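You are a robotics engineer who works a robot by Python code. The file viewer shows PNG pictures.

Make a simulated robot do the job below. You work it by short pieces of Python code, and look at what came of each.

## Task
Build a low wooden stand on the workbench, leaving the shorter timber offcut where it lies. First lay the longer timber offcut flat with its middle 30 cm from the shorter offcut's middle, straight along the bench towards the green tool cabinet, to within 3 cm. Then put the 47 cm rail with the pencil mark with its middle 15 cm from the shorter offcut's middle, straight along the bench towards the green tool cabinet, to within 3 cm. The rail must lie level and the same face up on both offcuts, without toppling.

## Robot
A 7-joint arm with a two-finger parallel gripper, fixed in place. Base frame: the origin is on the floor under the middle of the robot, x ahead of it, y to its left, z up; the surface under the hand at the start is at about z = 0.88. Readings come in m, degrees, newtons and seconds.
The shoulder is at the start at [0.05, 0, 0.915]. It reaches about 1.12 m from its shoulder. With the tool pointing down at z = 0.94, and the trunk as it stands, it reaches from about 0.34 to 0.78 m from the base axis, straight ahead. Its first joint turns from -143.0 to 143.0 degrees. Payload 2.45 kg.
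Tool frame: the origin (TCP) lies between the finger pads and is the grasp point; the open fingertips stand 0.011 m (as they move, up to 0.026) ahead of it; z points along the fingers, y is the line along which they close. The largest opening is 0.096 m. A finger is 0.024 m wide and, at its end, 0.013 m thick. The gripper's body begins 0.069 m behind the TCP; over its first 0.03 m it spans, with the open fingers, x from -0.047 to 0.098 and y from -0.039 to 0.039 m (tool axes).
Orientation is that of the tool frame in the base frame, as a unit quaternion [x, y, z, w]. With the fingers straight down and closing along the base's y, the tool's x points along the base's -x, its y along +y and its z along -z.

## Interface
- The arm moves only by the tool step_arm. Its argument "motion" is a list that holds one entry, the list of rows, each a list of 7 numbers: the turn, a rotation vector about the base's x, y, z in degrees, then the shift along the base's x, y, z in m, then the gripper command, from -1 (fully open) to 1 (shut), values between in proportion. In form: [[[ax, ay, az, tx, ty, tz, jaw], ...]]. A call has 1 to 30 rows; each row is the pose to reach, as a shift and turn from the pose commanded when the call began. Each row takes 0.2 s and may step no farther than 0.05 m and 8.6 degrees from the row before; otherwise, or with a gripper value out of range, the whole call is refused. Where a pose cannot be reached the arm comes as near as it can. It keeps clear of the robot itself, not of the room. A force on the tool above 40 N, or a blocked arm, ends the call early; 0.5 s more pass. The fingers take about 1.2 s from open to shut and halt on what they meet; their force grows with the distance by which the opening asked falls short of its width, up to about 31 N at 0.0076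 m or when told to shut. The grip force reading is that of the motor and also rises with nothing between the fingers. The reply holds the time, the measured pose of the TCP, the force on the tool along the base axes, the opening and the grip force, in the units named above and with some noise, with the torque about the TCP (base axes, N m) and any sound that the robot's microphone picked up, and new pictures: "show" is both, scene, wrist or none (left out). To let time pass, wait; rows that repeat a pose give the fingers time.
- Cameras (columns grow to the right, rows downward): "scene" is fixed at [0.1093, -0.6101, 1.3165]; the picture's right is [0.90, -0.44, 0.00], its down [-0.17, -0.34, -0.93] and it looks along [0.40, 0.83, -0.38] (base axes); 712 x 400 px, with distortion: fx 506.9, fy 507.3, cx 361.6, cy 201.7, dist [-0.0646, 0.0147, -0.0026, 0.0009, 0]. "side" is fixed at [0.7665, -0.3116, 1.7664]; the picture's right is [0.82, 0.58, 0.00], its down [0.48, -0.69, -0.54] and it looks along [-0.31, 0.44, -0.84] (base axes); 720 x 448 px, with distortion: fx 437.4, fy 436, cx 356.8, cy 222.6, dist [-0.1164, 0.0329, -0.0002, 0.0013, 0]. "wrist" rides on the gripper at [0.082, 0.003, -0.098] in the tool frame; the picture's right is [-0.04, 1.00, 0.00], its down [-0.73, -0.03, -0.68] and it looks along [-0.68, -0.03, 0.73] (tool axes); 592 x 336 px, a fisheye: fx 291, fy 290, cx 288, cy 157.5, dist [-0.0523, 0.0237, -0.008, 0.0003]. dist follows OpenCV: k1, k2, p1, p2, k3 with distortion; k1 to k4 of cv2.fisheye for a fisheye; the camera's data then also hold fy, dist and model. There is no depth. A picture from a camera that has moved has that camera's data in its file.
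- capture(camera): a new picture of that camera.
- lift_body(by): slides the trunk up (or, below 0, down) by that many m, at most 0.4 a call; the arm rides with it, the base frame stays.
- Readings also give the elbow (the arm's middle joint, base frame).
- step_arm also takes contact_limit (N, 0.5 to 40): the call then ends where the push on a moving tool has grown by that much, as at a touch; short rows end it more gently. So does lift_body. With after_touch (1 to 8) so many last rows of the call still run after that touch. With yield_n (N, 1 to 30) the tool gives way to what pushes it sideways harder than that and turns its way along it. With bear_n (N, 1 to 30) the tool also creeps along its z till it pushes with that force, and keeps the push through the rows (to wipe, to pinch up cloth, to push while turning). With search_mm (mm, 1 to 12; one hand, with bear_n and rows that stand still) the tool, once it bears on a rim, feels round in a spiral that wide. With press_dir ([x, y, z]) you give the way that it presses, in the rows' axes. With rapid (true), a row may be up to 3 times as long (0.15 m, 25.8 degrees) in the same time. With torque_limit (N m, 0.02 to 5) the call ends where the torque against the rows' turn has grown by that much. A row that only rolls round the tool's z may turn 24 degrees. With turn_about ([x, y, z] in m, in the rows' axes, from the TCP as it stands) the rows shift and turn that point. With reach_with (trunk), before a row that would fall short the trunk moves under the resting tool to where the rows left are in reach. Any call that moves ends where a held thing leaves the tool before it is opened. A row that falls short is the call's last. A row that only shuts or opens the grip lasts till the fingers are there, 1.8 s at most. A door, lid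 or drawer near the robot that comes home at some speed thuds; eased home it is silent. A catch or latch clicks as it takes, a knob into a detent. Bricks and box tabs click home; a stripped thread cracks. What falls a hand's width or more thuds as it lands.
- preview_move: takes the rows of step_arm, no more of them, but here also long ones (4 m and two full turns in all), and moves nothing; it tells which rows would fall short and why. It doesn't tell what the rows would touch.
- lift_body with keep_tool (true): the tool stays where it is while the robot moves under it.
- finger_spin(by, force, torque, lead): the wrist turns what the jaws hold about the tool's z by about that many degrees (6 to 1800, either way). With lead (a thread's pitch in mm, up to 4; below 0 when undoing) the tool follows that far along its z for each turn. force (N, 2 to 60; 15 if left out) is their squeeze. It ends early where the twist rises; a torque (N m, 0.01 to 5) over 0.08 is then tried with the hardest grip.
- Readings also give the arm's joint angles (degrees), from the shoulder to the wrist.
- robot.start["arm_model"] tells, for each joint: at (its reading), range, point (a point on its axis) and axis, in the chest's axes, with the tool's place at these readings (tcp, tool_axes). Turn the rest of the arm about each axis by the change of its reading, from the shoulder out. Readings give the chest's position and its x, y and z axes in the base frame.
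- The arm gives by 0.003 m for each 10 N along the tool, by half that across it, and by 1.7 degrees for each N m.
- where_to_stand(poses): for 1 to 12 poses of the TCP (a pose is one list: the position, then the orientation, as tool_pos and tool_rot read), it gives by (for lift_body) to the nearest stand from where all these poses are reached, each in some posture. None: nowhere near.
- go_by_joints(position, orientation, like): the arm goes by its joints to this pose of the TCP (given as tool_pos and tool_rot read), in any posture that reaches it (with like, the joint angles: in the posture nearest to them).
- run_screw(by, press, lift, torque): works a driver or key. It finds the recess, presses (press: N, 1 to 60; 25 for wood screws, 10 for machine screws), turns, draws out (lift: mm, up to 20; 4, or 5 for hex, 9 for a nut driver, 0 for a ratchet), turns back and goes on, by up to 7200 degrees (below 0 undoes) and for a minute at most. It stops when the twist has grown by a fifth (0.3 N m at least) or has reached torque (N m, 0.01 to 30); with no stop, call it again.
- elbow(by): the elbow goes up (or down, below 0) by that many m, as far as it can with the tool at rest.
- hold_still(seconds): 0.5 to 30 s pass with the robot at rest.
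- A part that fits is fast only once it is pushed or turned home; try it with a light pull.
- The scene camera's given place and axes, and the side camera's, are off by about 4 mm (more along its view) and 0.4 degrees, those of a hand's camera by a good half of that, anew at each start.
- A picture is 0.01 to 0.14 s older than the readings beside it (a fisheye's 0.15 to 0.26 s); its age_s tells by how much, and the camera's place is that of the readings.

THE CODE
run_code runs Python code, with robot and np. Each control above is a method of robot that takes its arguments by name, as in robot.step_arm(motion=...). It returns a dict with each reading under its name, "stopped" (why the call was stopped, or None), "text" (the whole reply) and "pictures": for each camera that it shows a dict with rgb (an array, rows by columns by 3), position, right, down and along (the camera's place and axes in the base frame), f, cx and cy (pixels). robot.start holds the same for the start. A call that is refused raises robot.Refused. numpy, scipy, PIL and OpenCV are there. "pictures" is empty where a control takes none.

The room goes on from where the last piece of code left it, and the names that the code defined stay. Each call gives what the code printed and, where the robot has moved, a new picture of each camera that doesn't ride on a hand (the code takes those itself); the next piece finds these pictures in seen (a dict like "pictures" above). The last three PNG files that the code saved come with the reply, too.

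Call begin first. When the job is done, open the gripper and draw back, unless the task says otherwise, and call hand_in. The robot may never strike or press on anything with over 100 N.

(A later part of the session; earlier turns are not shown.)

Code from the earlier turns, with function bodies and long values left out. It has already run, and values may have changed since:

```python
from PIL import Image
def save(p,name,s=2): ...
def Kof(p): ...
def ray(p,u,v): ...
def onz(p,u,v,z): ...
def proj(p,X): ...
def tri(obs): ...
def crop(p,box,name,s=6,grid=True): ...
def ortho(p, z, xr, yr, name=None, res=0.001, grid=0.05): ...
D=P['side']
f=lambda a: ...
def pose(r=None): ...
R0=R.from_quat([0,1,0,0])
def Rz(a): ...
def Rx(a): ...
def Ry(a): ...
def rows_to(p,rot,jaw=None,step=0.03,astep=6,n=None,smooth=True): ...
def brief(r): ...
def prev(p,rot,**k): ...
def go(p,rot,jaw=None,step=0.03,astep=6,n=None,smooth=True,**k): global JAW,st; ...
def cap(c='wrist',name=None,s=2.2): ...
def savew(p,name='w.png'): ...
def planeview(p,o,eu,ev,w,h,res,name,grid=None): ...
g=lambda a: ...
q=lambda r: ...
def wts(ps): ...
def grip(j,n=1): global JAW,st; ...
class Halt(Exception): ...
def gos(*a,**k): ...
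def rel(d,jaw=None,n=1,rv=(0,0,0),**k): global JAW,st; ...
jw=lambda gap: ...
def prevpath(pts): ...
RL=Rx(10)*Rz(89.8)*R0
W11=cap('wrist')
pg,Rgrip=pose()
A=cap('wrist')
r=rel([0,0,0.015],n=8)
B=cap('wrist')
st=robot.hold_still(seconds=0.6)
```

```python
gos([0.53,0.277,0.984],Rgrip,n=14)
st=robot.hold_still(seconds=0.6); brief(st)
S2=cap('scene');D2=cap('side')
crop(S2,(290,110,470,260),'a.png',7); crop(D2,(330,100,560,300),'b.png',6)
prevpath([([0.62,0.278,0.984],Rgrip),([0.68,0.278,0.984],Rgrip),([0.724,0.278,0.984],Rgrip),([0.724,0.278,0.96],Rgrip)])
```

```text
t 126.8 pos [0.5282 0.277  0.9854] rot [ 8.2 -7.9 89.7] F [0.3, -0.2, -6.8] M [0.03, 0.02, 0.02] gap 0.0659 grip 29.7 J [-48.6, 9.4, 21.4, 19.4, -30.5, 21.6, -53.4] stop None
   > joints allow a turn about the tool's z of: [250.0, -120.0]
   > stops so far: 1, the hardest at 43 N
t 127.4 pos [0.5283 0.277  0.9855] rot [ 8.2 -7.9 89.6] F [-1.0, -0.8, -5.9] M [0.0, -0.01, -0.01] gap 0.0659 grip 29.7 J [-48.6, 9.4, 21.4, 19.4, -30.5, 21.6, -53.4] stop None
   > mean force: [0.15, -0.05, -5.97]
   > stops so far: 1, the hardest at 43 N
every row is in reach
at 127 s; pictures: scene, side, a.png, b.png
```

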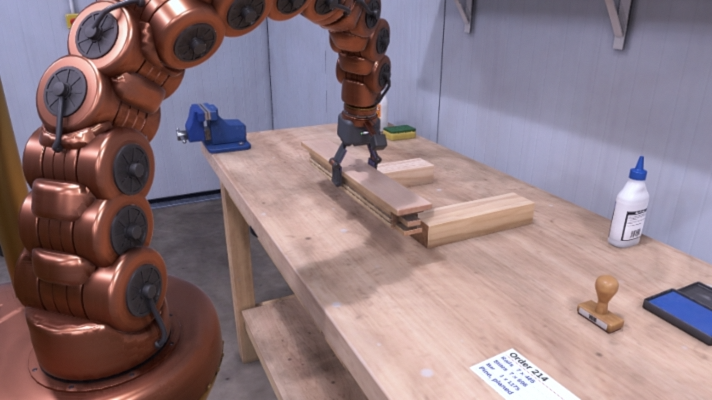

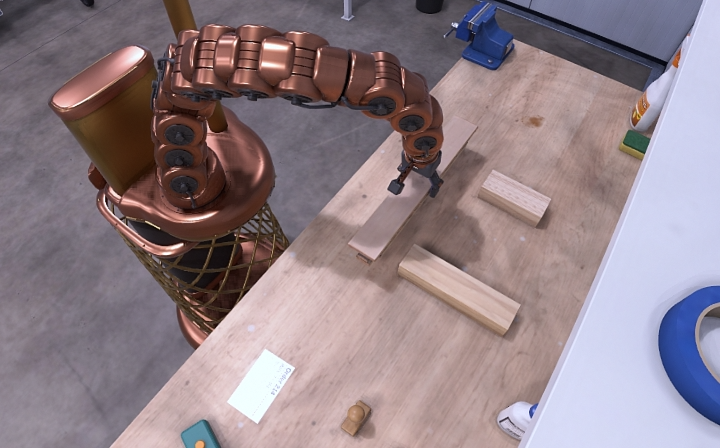

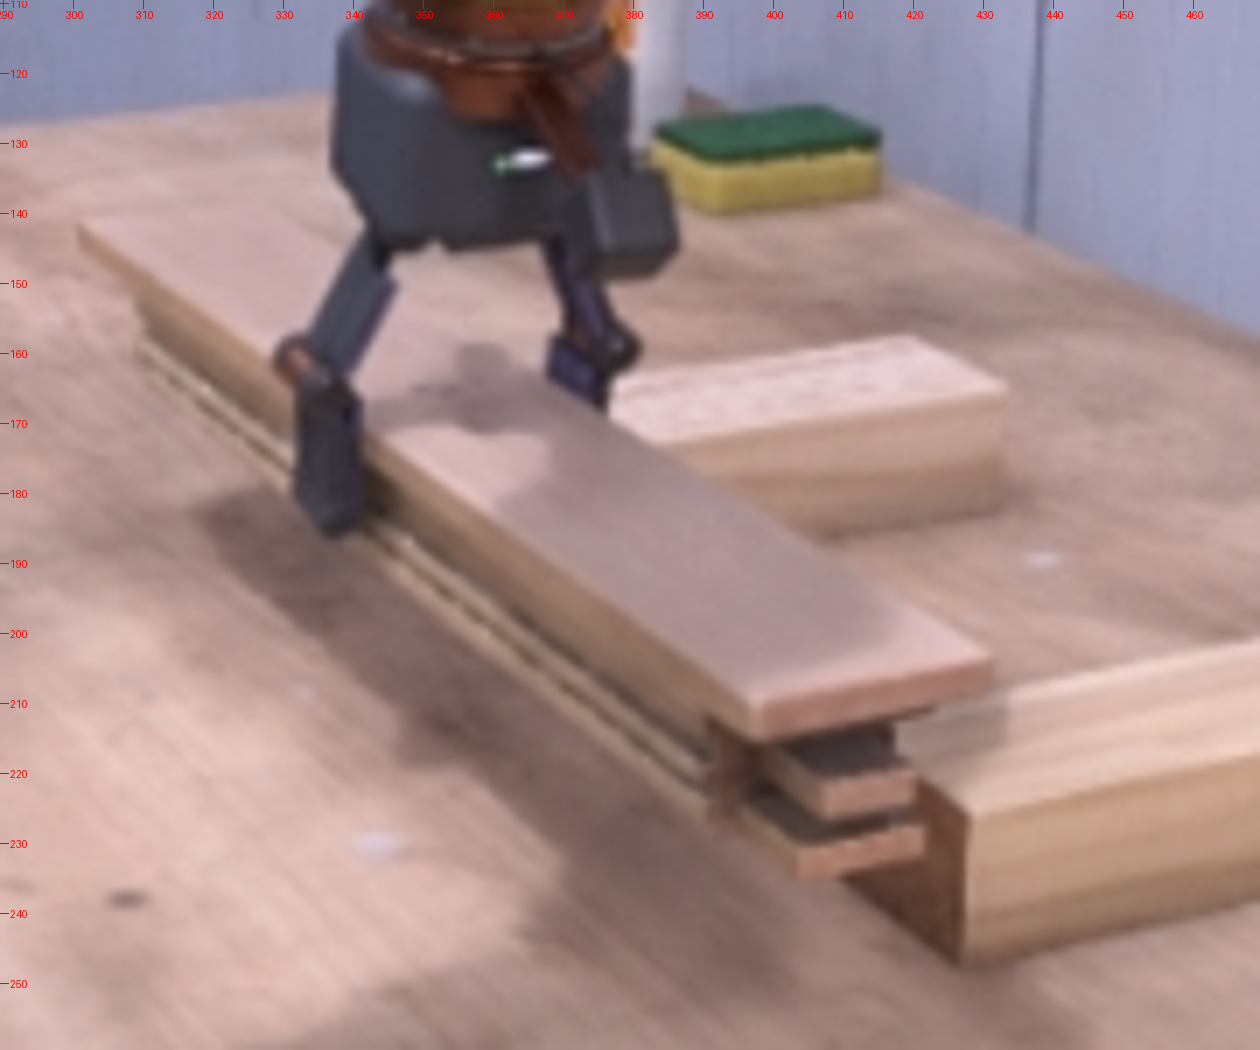

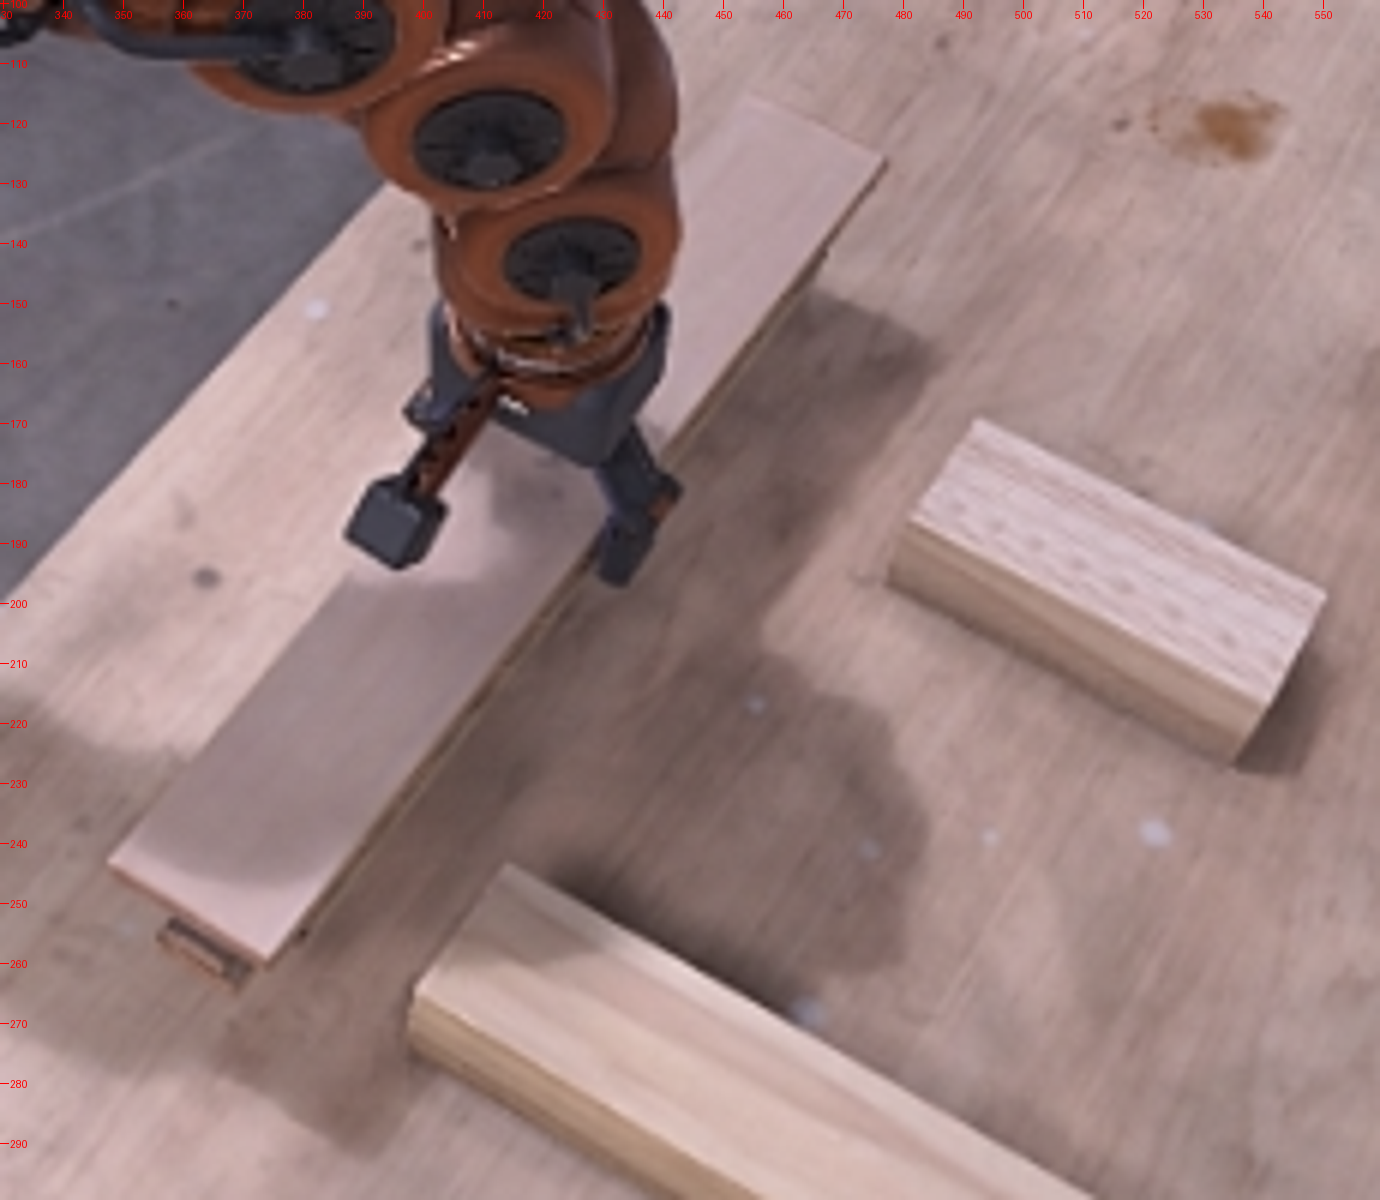

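```python
c7=lambda a:(290+a[0]/7-.5,110+a[1]/7-.5); c6=lambda a:(330+a[0]/6-.5,100+a[1]/6-.5)
T={}
for k,(a,b) in {'near-out':((755,700),(108,860)),'near-in':((992,655),(266,959)),'far-out':((78,222),(752,97)),'long b':((970,812),(413,991)),'short c':((1007,385),(1266,706))}.items():
    X,e=tri([(S2,*c7(a)),(D2,*c6(b))]); T[k]=X; print(k,X.round(4),e)
clear=min(T['near-out'][2],T['far-out'][2])-0.047-max(T['long b'][2],T['short c'][2]); print('clearance',clear)
if clear>0.009:
    gos([0.724,0.278,0.984],Rgrip,n=30,contact_limit=4)
    st=robot.hold_still(seconds=0.6); brief(st)
    savew(cap('wrist'))
```

```text
near-out [0.4925 0.044  0.9922] [0.0012, 0.0012]
near-in [0.5577 0.0437 0.9917] [0.0013, 0.0013]
far-out [0.4934 0.5082 0.9888] [0.0036, 0.0036]
long b [0.5895 0.0956 0.9219] [0.0017, 0.0017]
short c [0.7987 0.3953 0.9213] [0.002, 0.002]
clearance 0.019858340271946107
t 136.8 pos [0.7254 0.279  0.9834] rot [ 7.9 -8.4 89.7] F [-0.4, 0.0, -5.1] M [0.02, 0.02, 0.02] gap 0.0659 grip 30.0 J [-29.5, 24.5, 7.3, -0.3, 6.1, 34.5, -72.9] stop None
   > joints allow a turn about the tool's z of: [240.0, -110.0]
   > stops so far: 1, the hardest at 43 N
t 137.4 pos [0.7247 0.2776 0.9825] rot [ 7.9 -8.4 89.7] F [-0.1, -0.5, -6.6] M [0.05, -0.04, -0.01] gap 0.0659 grip 29.8 J [-29.5, 24.5, 7.3, -0.1, 6.0, 34.4, -73.0] stop None
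   > mean force: [0.05, -0.17, -5.59]
   > stops so far: 1, the hardest at 43 N
at 137 s; pictures: scene, side, w.png
```

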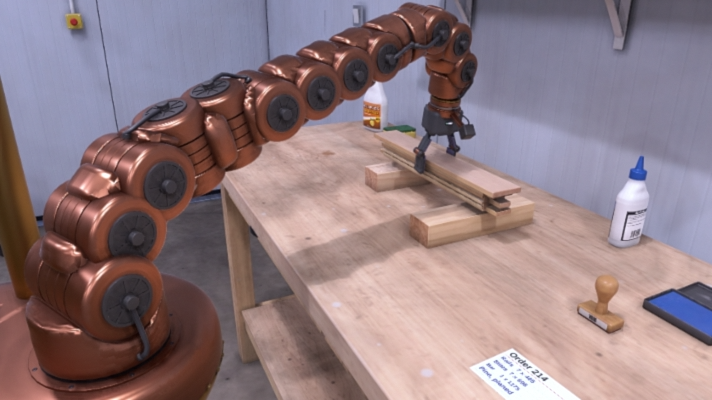

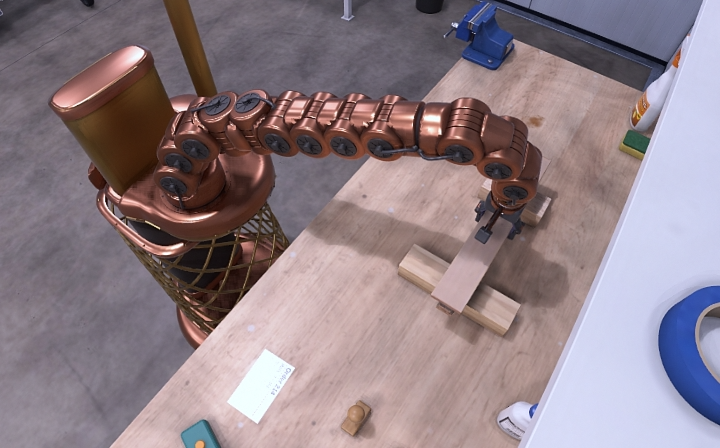

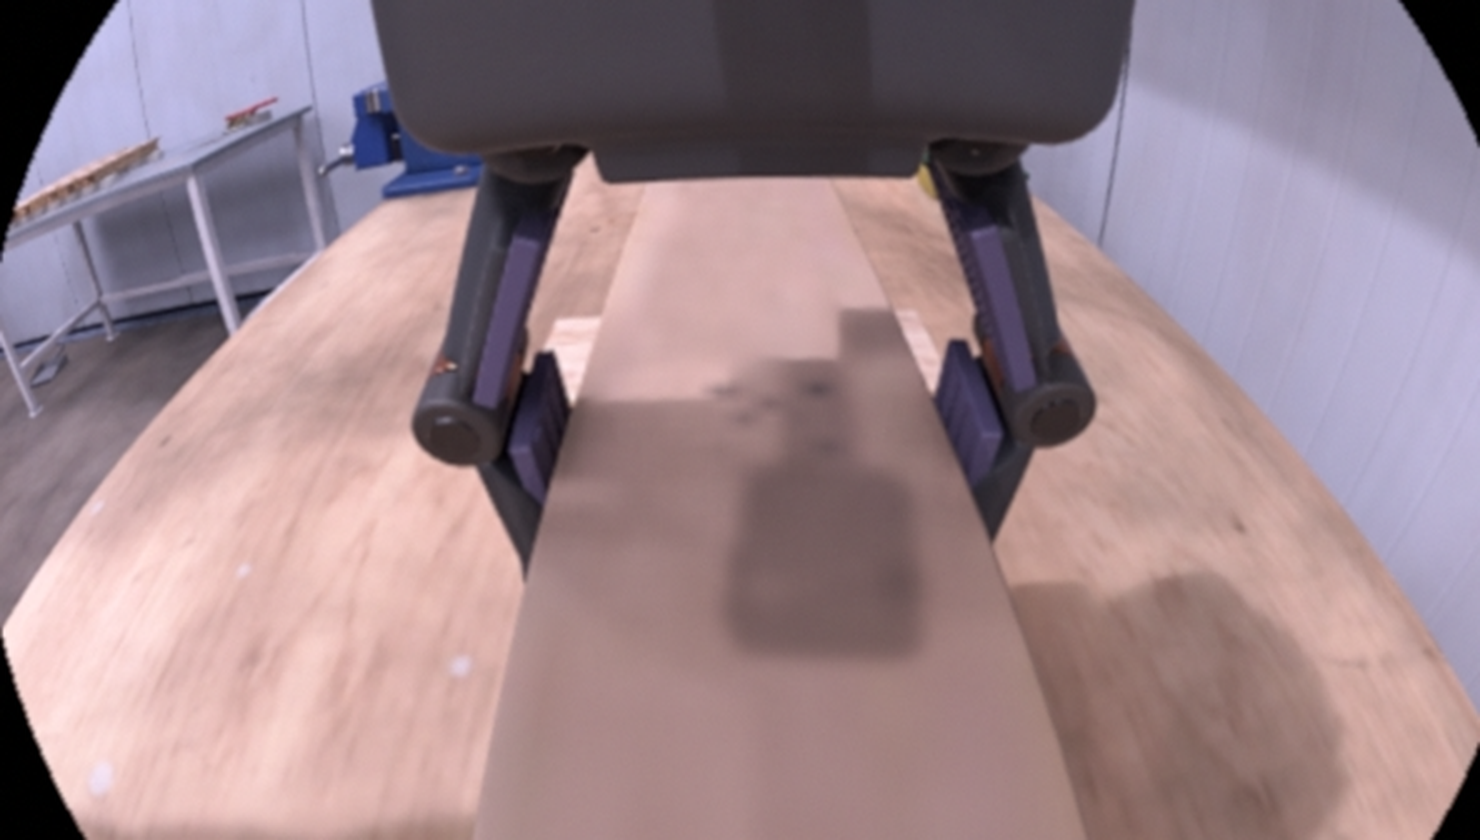

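```python
gos([0.723,0.278,0.972],Rgrip,n=10,contact_limit=4)
for i in range(12):
    r=robot.step_arm(motion=[[[0,0,0,0,0,-0.0005,1.0],[0,0,0,0,0,-0.001,1.0]]])
    if r['stopped']: print(r['text']); break
    st=robot.hold_still(seconds=0.6); fz=st['mean force'][2]
    print('fz',fz,st['tool_pos'],st['moment'])
    if fz>-1.0: break
brief(st)
crop(cap('scene'),(350,100,550,260),'a.png',7)
```

```text
t 140.3 pos [0.7243 0.2792 0.9732] rot [ 7.9 -8.4 89.7] F [0.1, 0.0, -4.8] M [-0.01, 0.03, 0.01] gap 0.0659 grip 29.8 J [-29.6, 24.1, 7.3, 1.0, 5.6, 33.4, -73.3] stop None
   > joints allow a turn about the tool's z of: [240.0, -110.0]
   > stops so far: 1, the hardest at 43 N
fz -5.74 [0.7242, 0.2805, 0.9727] [-0.01, -0.02, 0.01]
fz -5.85 [0.7243, 0.2799, 0.9704] [0.05, 0.03, 0.02]
fz -5.65 [0.7242, 0.2799, 0.9698] [-0.01, -0.01, 0.0]
fz -5.74 [0.7245, 0.2792, 0.9691] [0.01, -0.01, -0.01]
fz -5.34 [0.7239, 0.2788, 0.9693] [0.03, 0.04, 0.03]
fz -2.95 [0.724, 0.279, 0.9692] [-0.04, 0.08, 0.02]
fz 0.36 [0.7238, 0.2789, 0.9692] [0.01, 0.15, 0.04]
t 149.3 pos [0.7238 0.2789 0.9692] rot [ 7.9 -8.4 89.6] F [1.2, -0.1, 2.3] M [0.01, 0.15, 0.04] gap 0.0659 grip 29.7 J [-29.5, 24.1, 7.3, 1.2, 5.6, 33.1, -73.3] stop None
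   > mean force: [1.77, 1.58, 0.36]
   > stops so far: 1, the hardest at 43 N
at 149 s; pictures: scene, side, a.png
```

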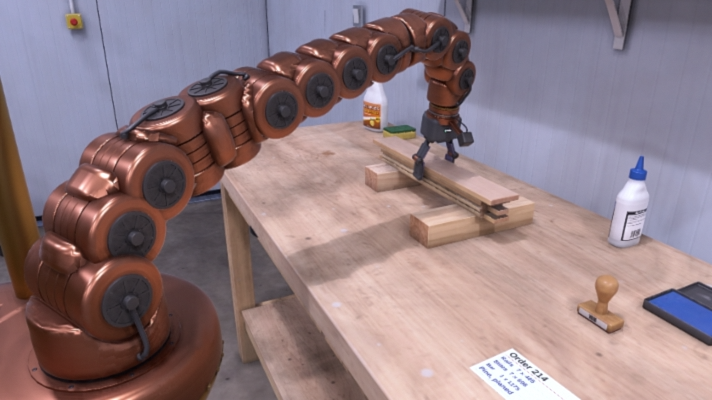

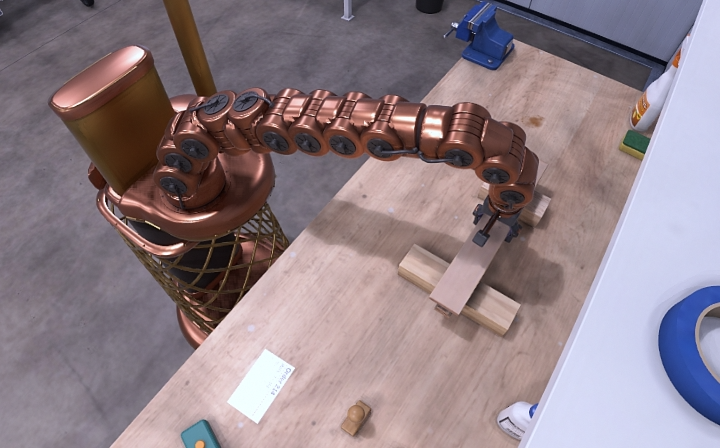

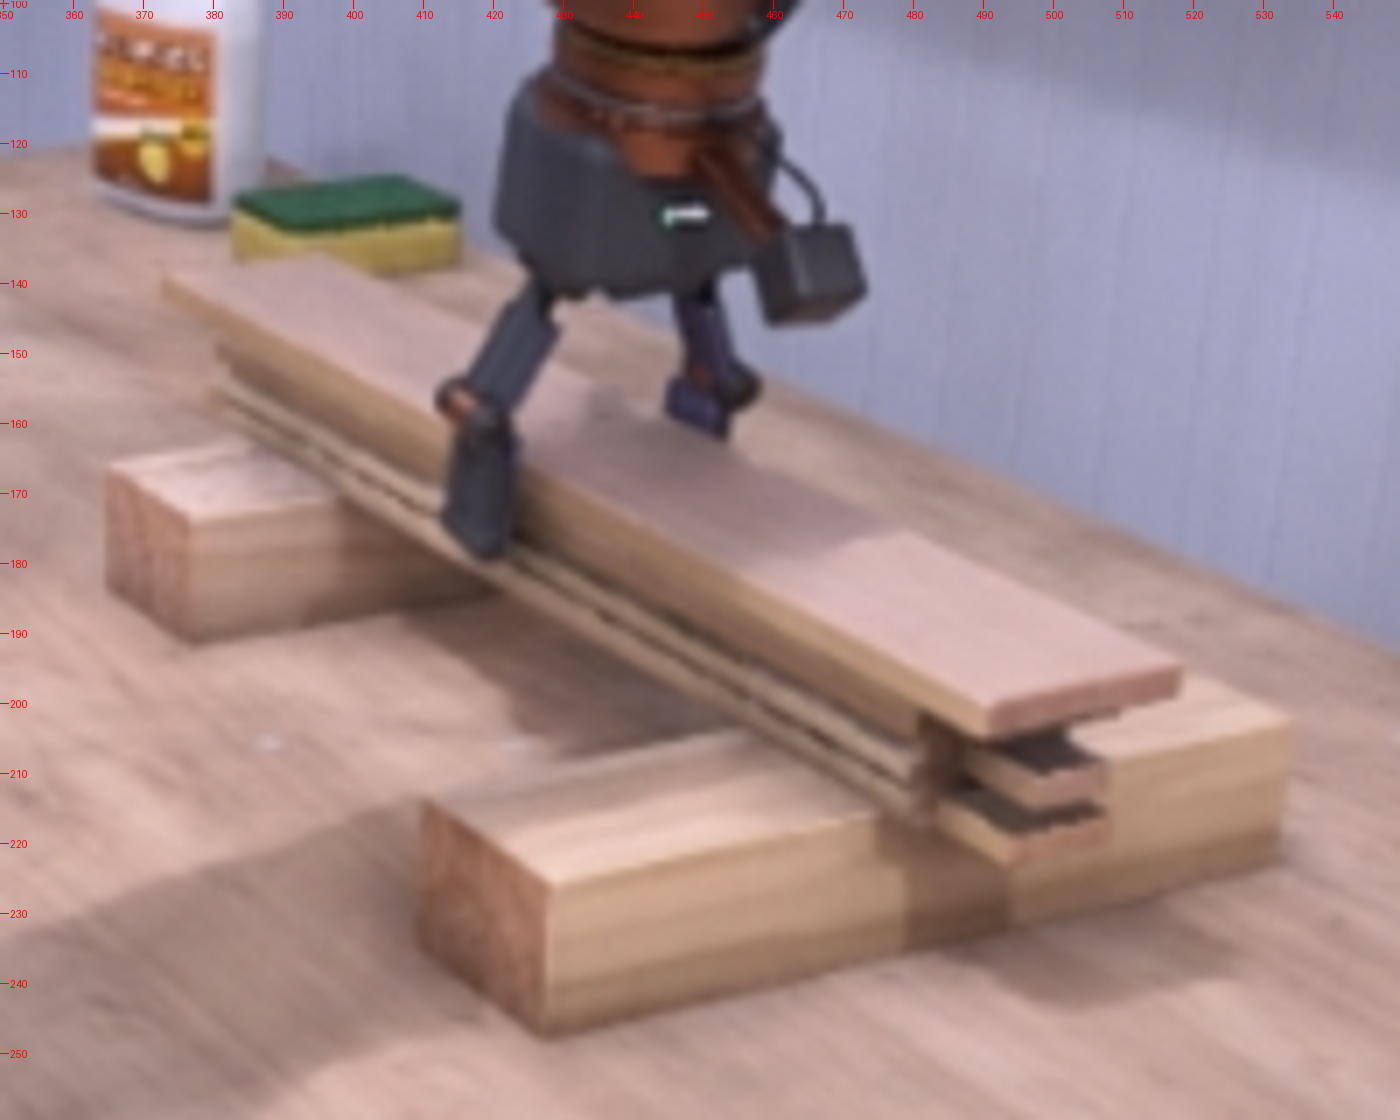

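```python
grip(jw(0.074),2)
grip(-1,2)
prevpath([([0.7235,0.265,0.995],Rgrip),([0.7235,0.23,1.03],Rgrip),([0.66,0.22,1.06],Rgrip)])
r=prev([0.7235,0.235,1.025],Rgrip,n=14)
if 'every row' in r['text']:
    gos([0.7235,0.235,1.025],Rgrip,n=14,contact_limit=4)
savew(cap('wrist'))
```

```text
t 150.9 pos [0.7237 0.2789 0.9694] rot [ 7.9 -8.4 89.6] F [0.3, -0.4, 0.7] M [-0.02, 0.01, 0.0] gap 0.0734 grip 0.0 J [-29.5, 24.1, 7.2, 1.3, 5.6, 33.0, -73.3] stop None
   > mean force: [-0.05, 0.08, -1.23]
   > joints allow a turn about the tool's z of: [240.0, -110.0]
   > stops so far: 1, the hardest at 43 N
t 151.9 pos [0.7237 0.2791 0.9692] rot [ 7.9 -8.4 89.6] F [0.2, 0.3, -0.7] M [0.01, -0.01, 0.0] gap 0.0956 grip 0.0 J [-29.5, 24.1, 7.2, 1.2, 5.6, 33.0, -73.3] stop None
   > mean force: [0.06, -0.07, 0.08]
   > joints allow a turn about the tool's z of: [240.0, -110.0]
   > stops so far: 1, the hardest at 43 N
every row is in reach
every row is in reach
t 155.7 pos [0.7225 0.2354 1.0229] rot [ 7.9 -8.4 89.6] F [1.1, 1.0, 0.1] M [-0.01, 0.02, -0.05] gap 0.0956 grip 0.0 J [-23.7, 22.7, 5.6, 0.8, 6.1, 35.1, -74.8] stop None
   > joints allow a turn about the tool's z of: [250.0, -110.0]
   > stops so far: 1, the hardest at 43 N
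at 156 s; pictures: scene, side, w.png
```

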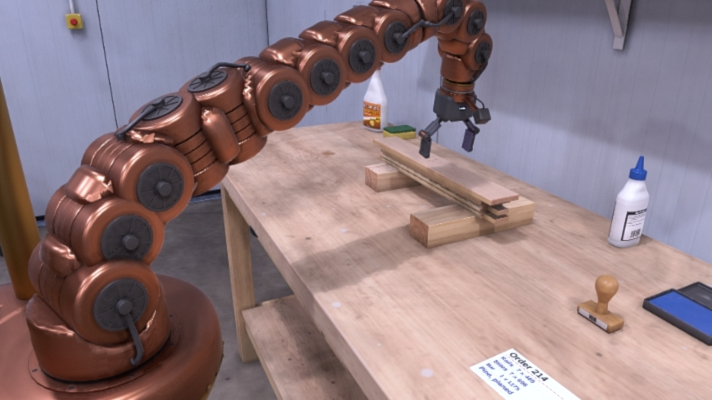

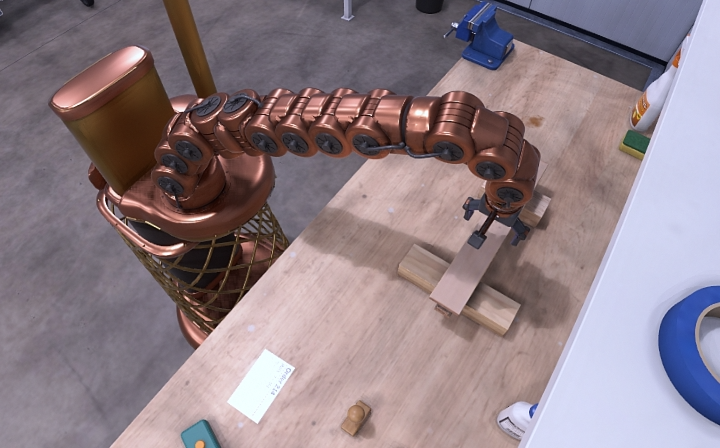

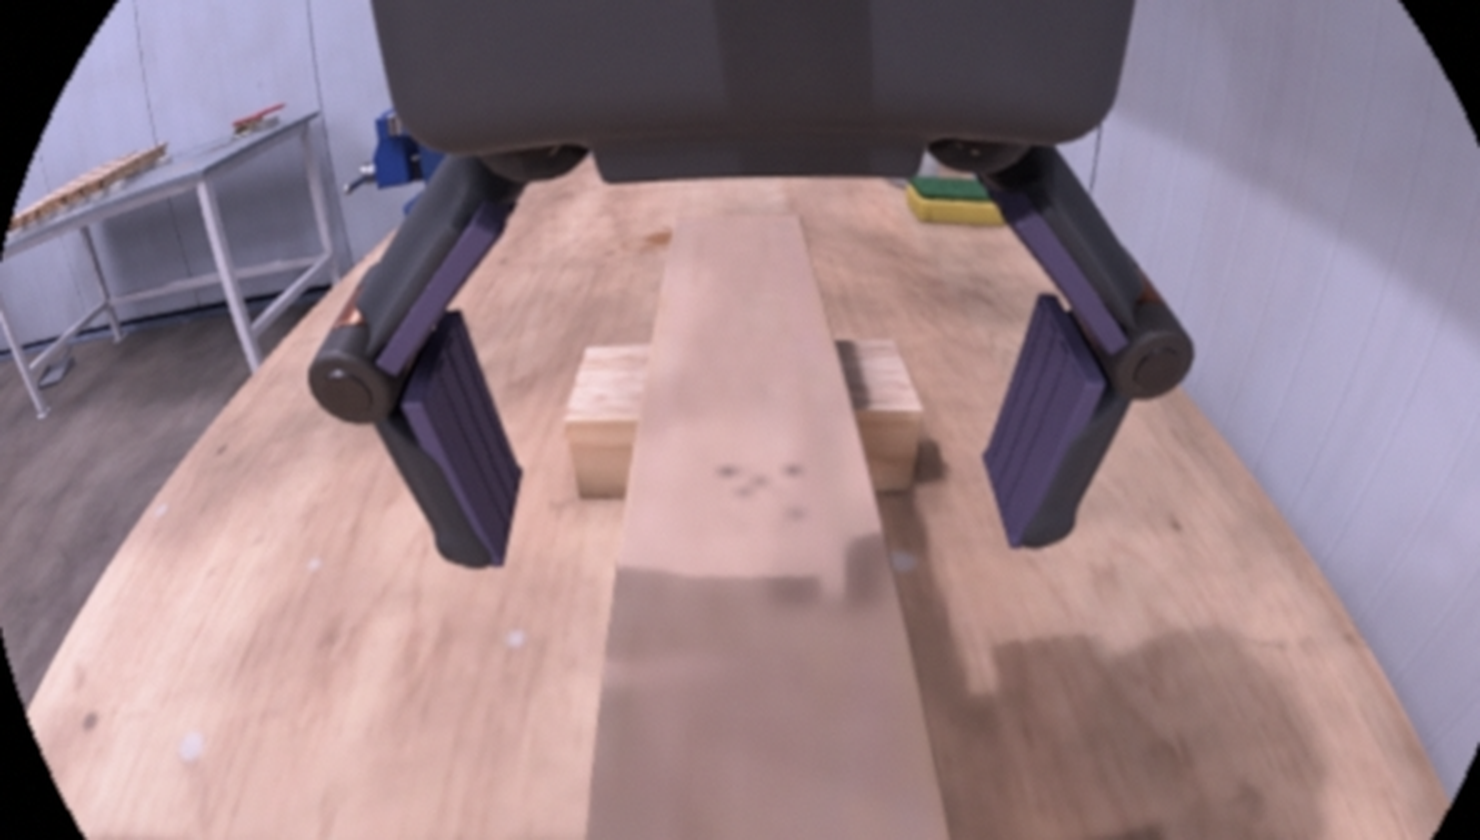

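```python
gos([0.60,0.25,1.10],Rgrip,n=14)
gos([0.45,0.36,1.14],R0)
st=robot.hold_still(seconds=3); brief(st)
S3=cap('scene');D3=cap('side');W12=cap('wrist')
crop(S3,(350,115,550,260),'a.png',7); crop(D3,(385,130,585,345),'b.png',6); savew(W12)
```

```text
t 158.8 pos [0.6002 0.2493 1.0994] rot [ 8.4 -8.3 89.6] F [-0.1, 0.2, -0.7] M [-0.01, -0.02, 0.01] gap 0.0956 grip 0.0 J [-24.7, 12.7, 3.6, 12.2, 4.3, 29.7, -69.5] stop None
   > joints allow a turn about the tool's z of: [240.0, -100.0]
   > stops so far: 1, the hardest at 43 N
t 163.9 pos [0.4498 0.3602 1.1402] rot [-0.1  0.1 -0.5] F [-0.2, -0.4, 0.2] M [0.03, 0.02, 0.0] gap 0.0956 grip 0.1 J [-25.1, 9.4, -10.6, 13.0, 18.8, 32.6, 38.5] stop None
   > joints allow a turn about the tool's z of: [130.0, -210.0]
   > stops so far: 1, the hardest at 43 N
t 166.9 pos [0.4499 0.3599 1.14  ] rot [-0.1  0.1 -0.5] F [-0.3, 0.9, -0.6] M [-0.01, 0.0, -0.02] gap 0.0956 grip 0.2 J [-25.1, 9.4, -10.6, 13.0, 18.8, 32.6, 38.5] stop None
   > mean force: [0.03, 0.21, -0.11]
   > stops so far: 1, the hardest at 43 N
at 167 s; pictures: scene, side, a.png, b.png, w.png
```

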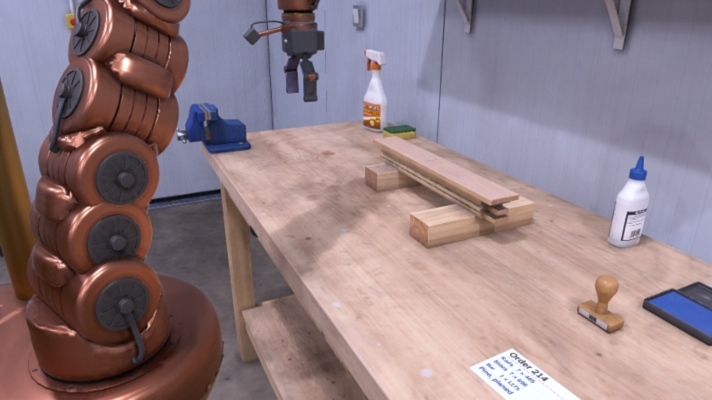

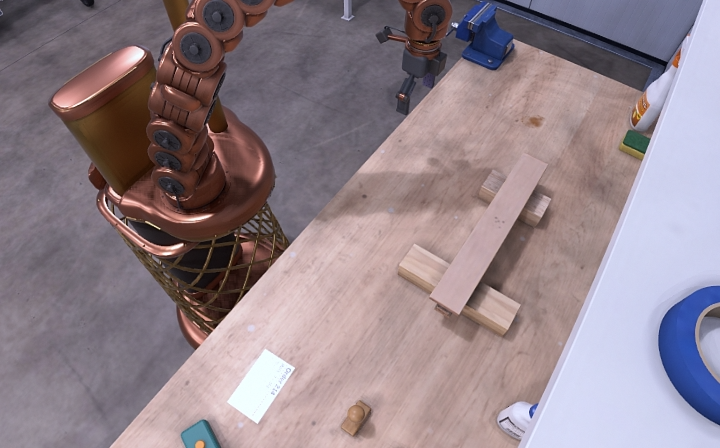

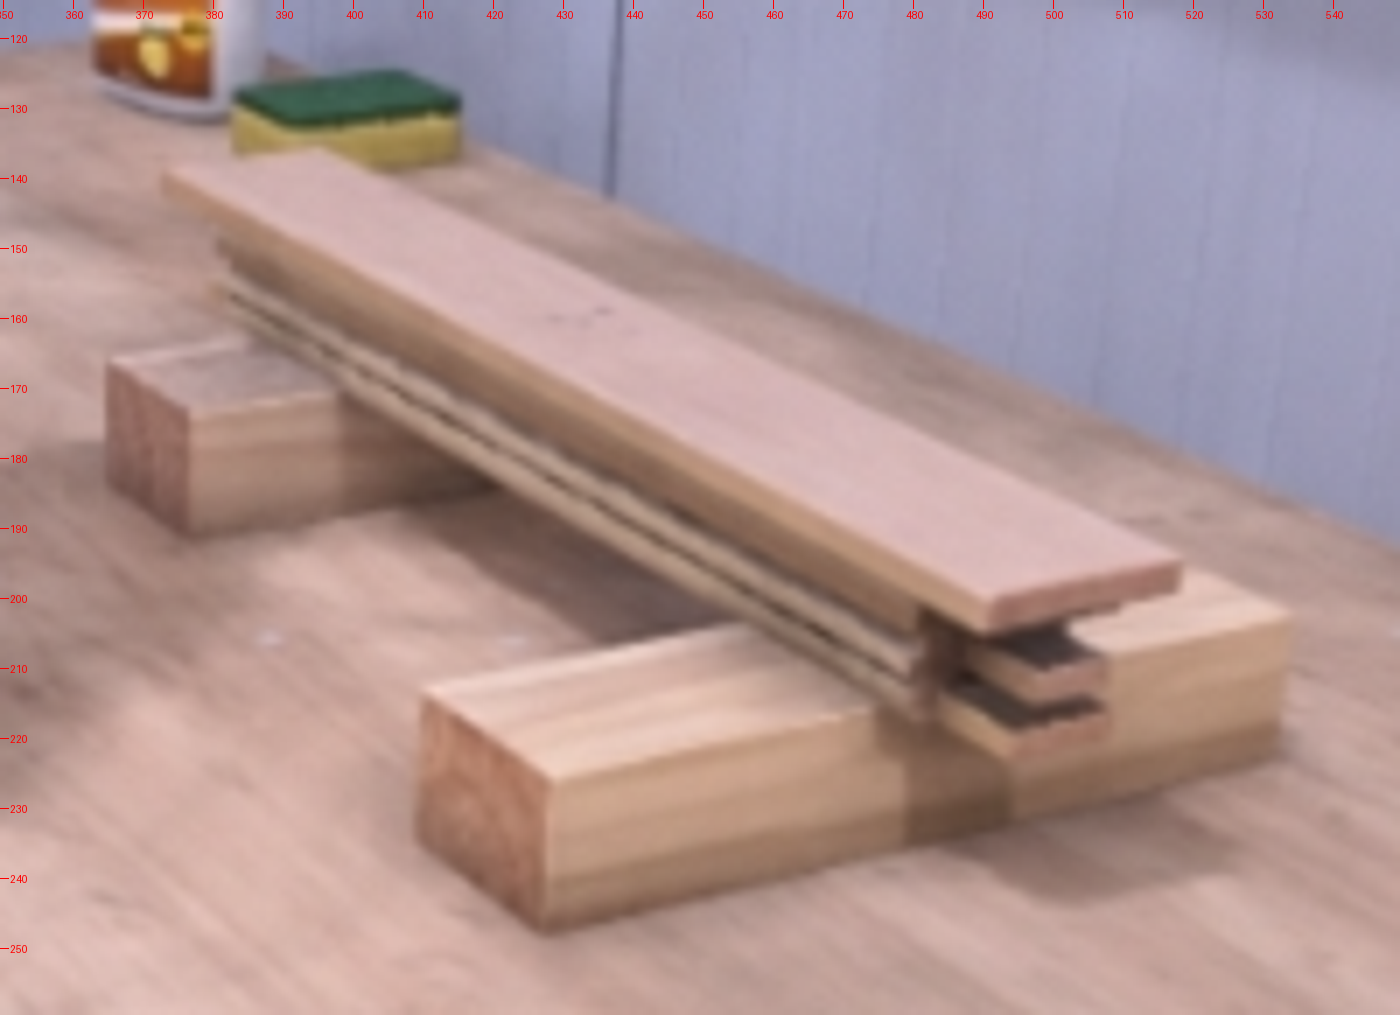

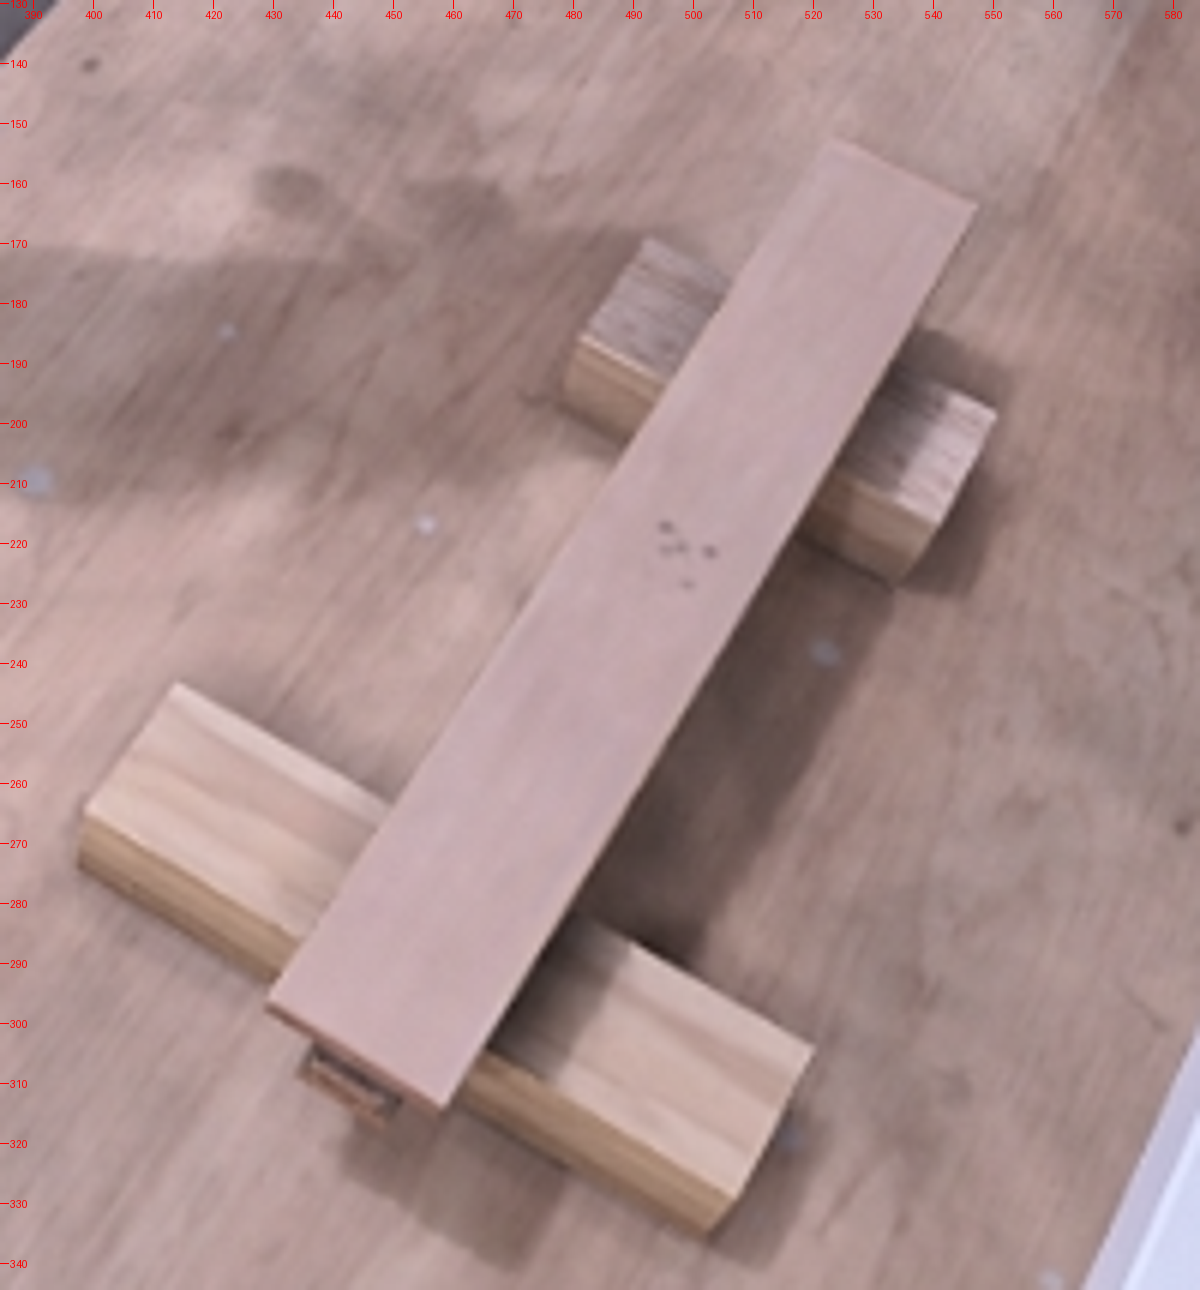

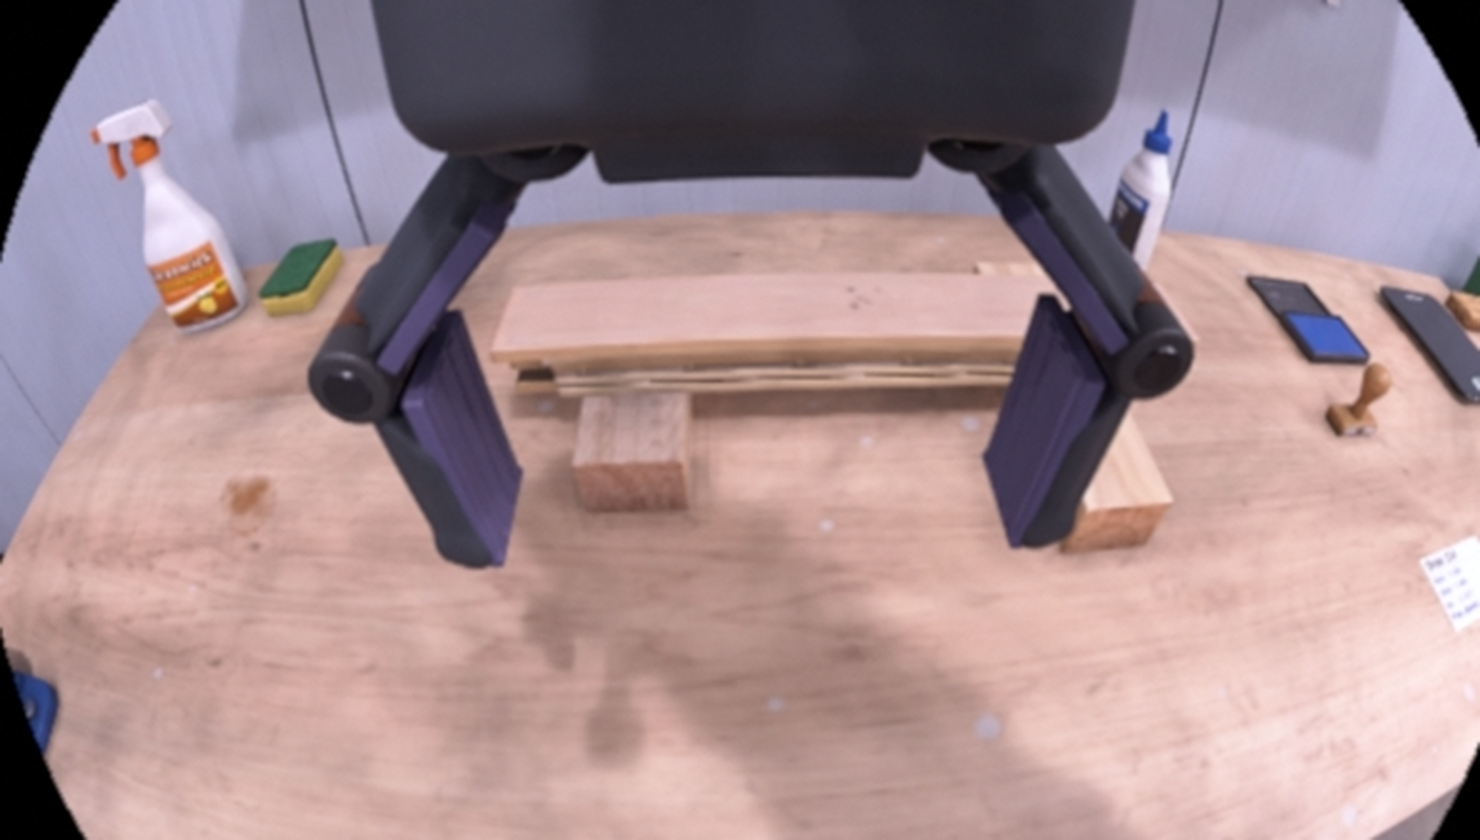

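```python
c7=lambda a:(350+a[0]/7-.5,115+a[1]/7-.5); c6=lambda a:(385+a[0]/6-.5,130+a[1]/6-.5)
C=np.array([tri([(S3,*c7(a)),(D3,*c6(b))])[0] for a,b in [((991,598),(267,998)),((1182,559),(442,1103)),((322,149),(978,205)),((162,170),(838,139))]])
print('rail corners',C.round(4),'length',np.linalg.norm(C[0]-C[3]))
Lc=np.array([onz(D3,*c6(b),0.922) for b in [(178,682),(86,809),(737,1198),(814,1048)]]).mean(0)
Sc=np.array([onz(D3,*c6(b),0.922) for b in [(650,237),(583,336),(939,524),(998,412)]]).mean(0)
S0=np.array([onz(D,*f(b),0.922) for b in [(1085,373),(1057,408),(1187,477),(1213,437)]]).mean(0)
print('short',Sc.round(4),'moved',(Sc-S0).round(4)); print('long - short',(Lc-Sc).round(4)); print('rail - short',(C.mean(0)-Sc).round(4))
```

```text
rail corners [[0.6872 0.0458 0.9742]
 [0.7519 0.0465 0.9736]
 [0.7521 0.5093 0.9734]
 [0.689  0.5134 0.9706]] length 0.46766701806574335
short [0.7213 0.4277 0.922 ] moved [0.0015 0.001  0.    ]
long - short [-0.0009 -0.2995  0.    ]
rail - short [-0.0012 -0.149   0.0509]
at 167 s; pictures: none, as the robot has not moved
```

Request:
hand_in()

```text
Handed in.
```

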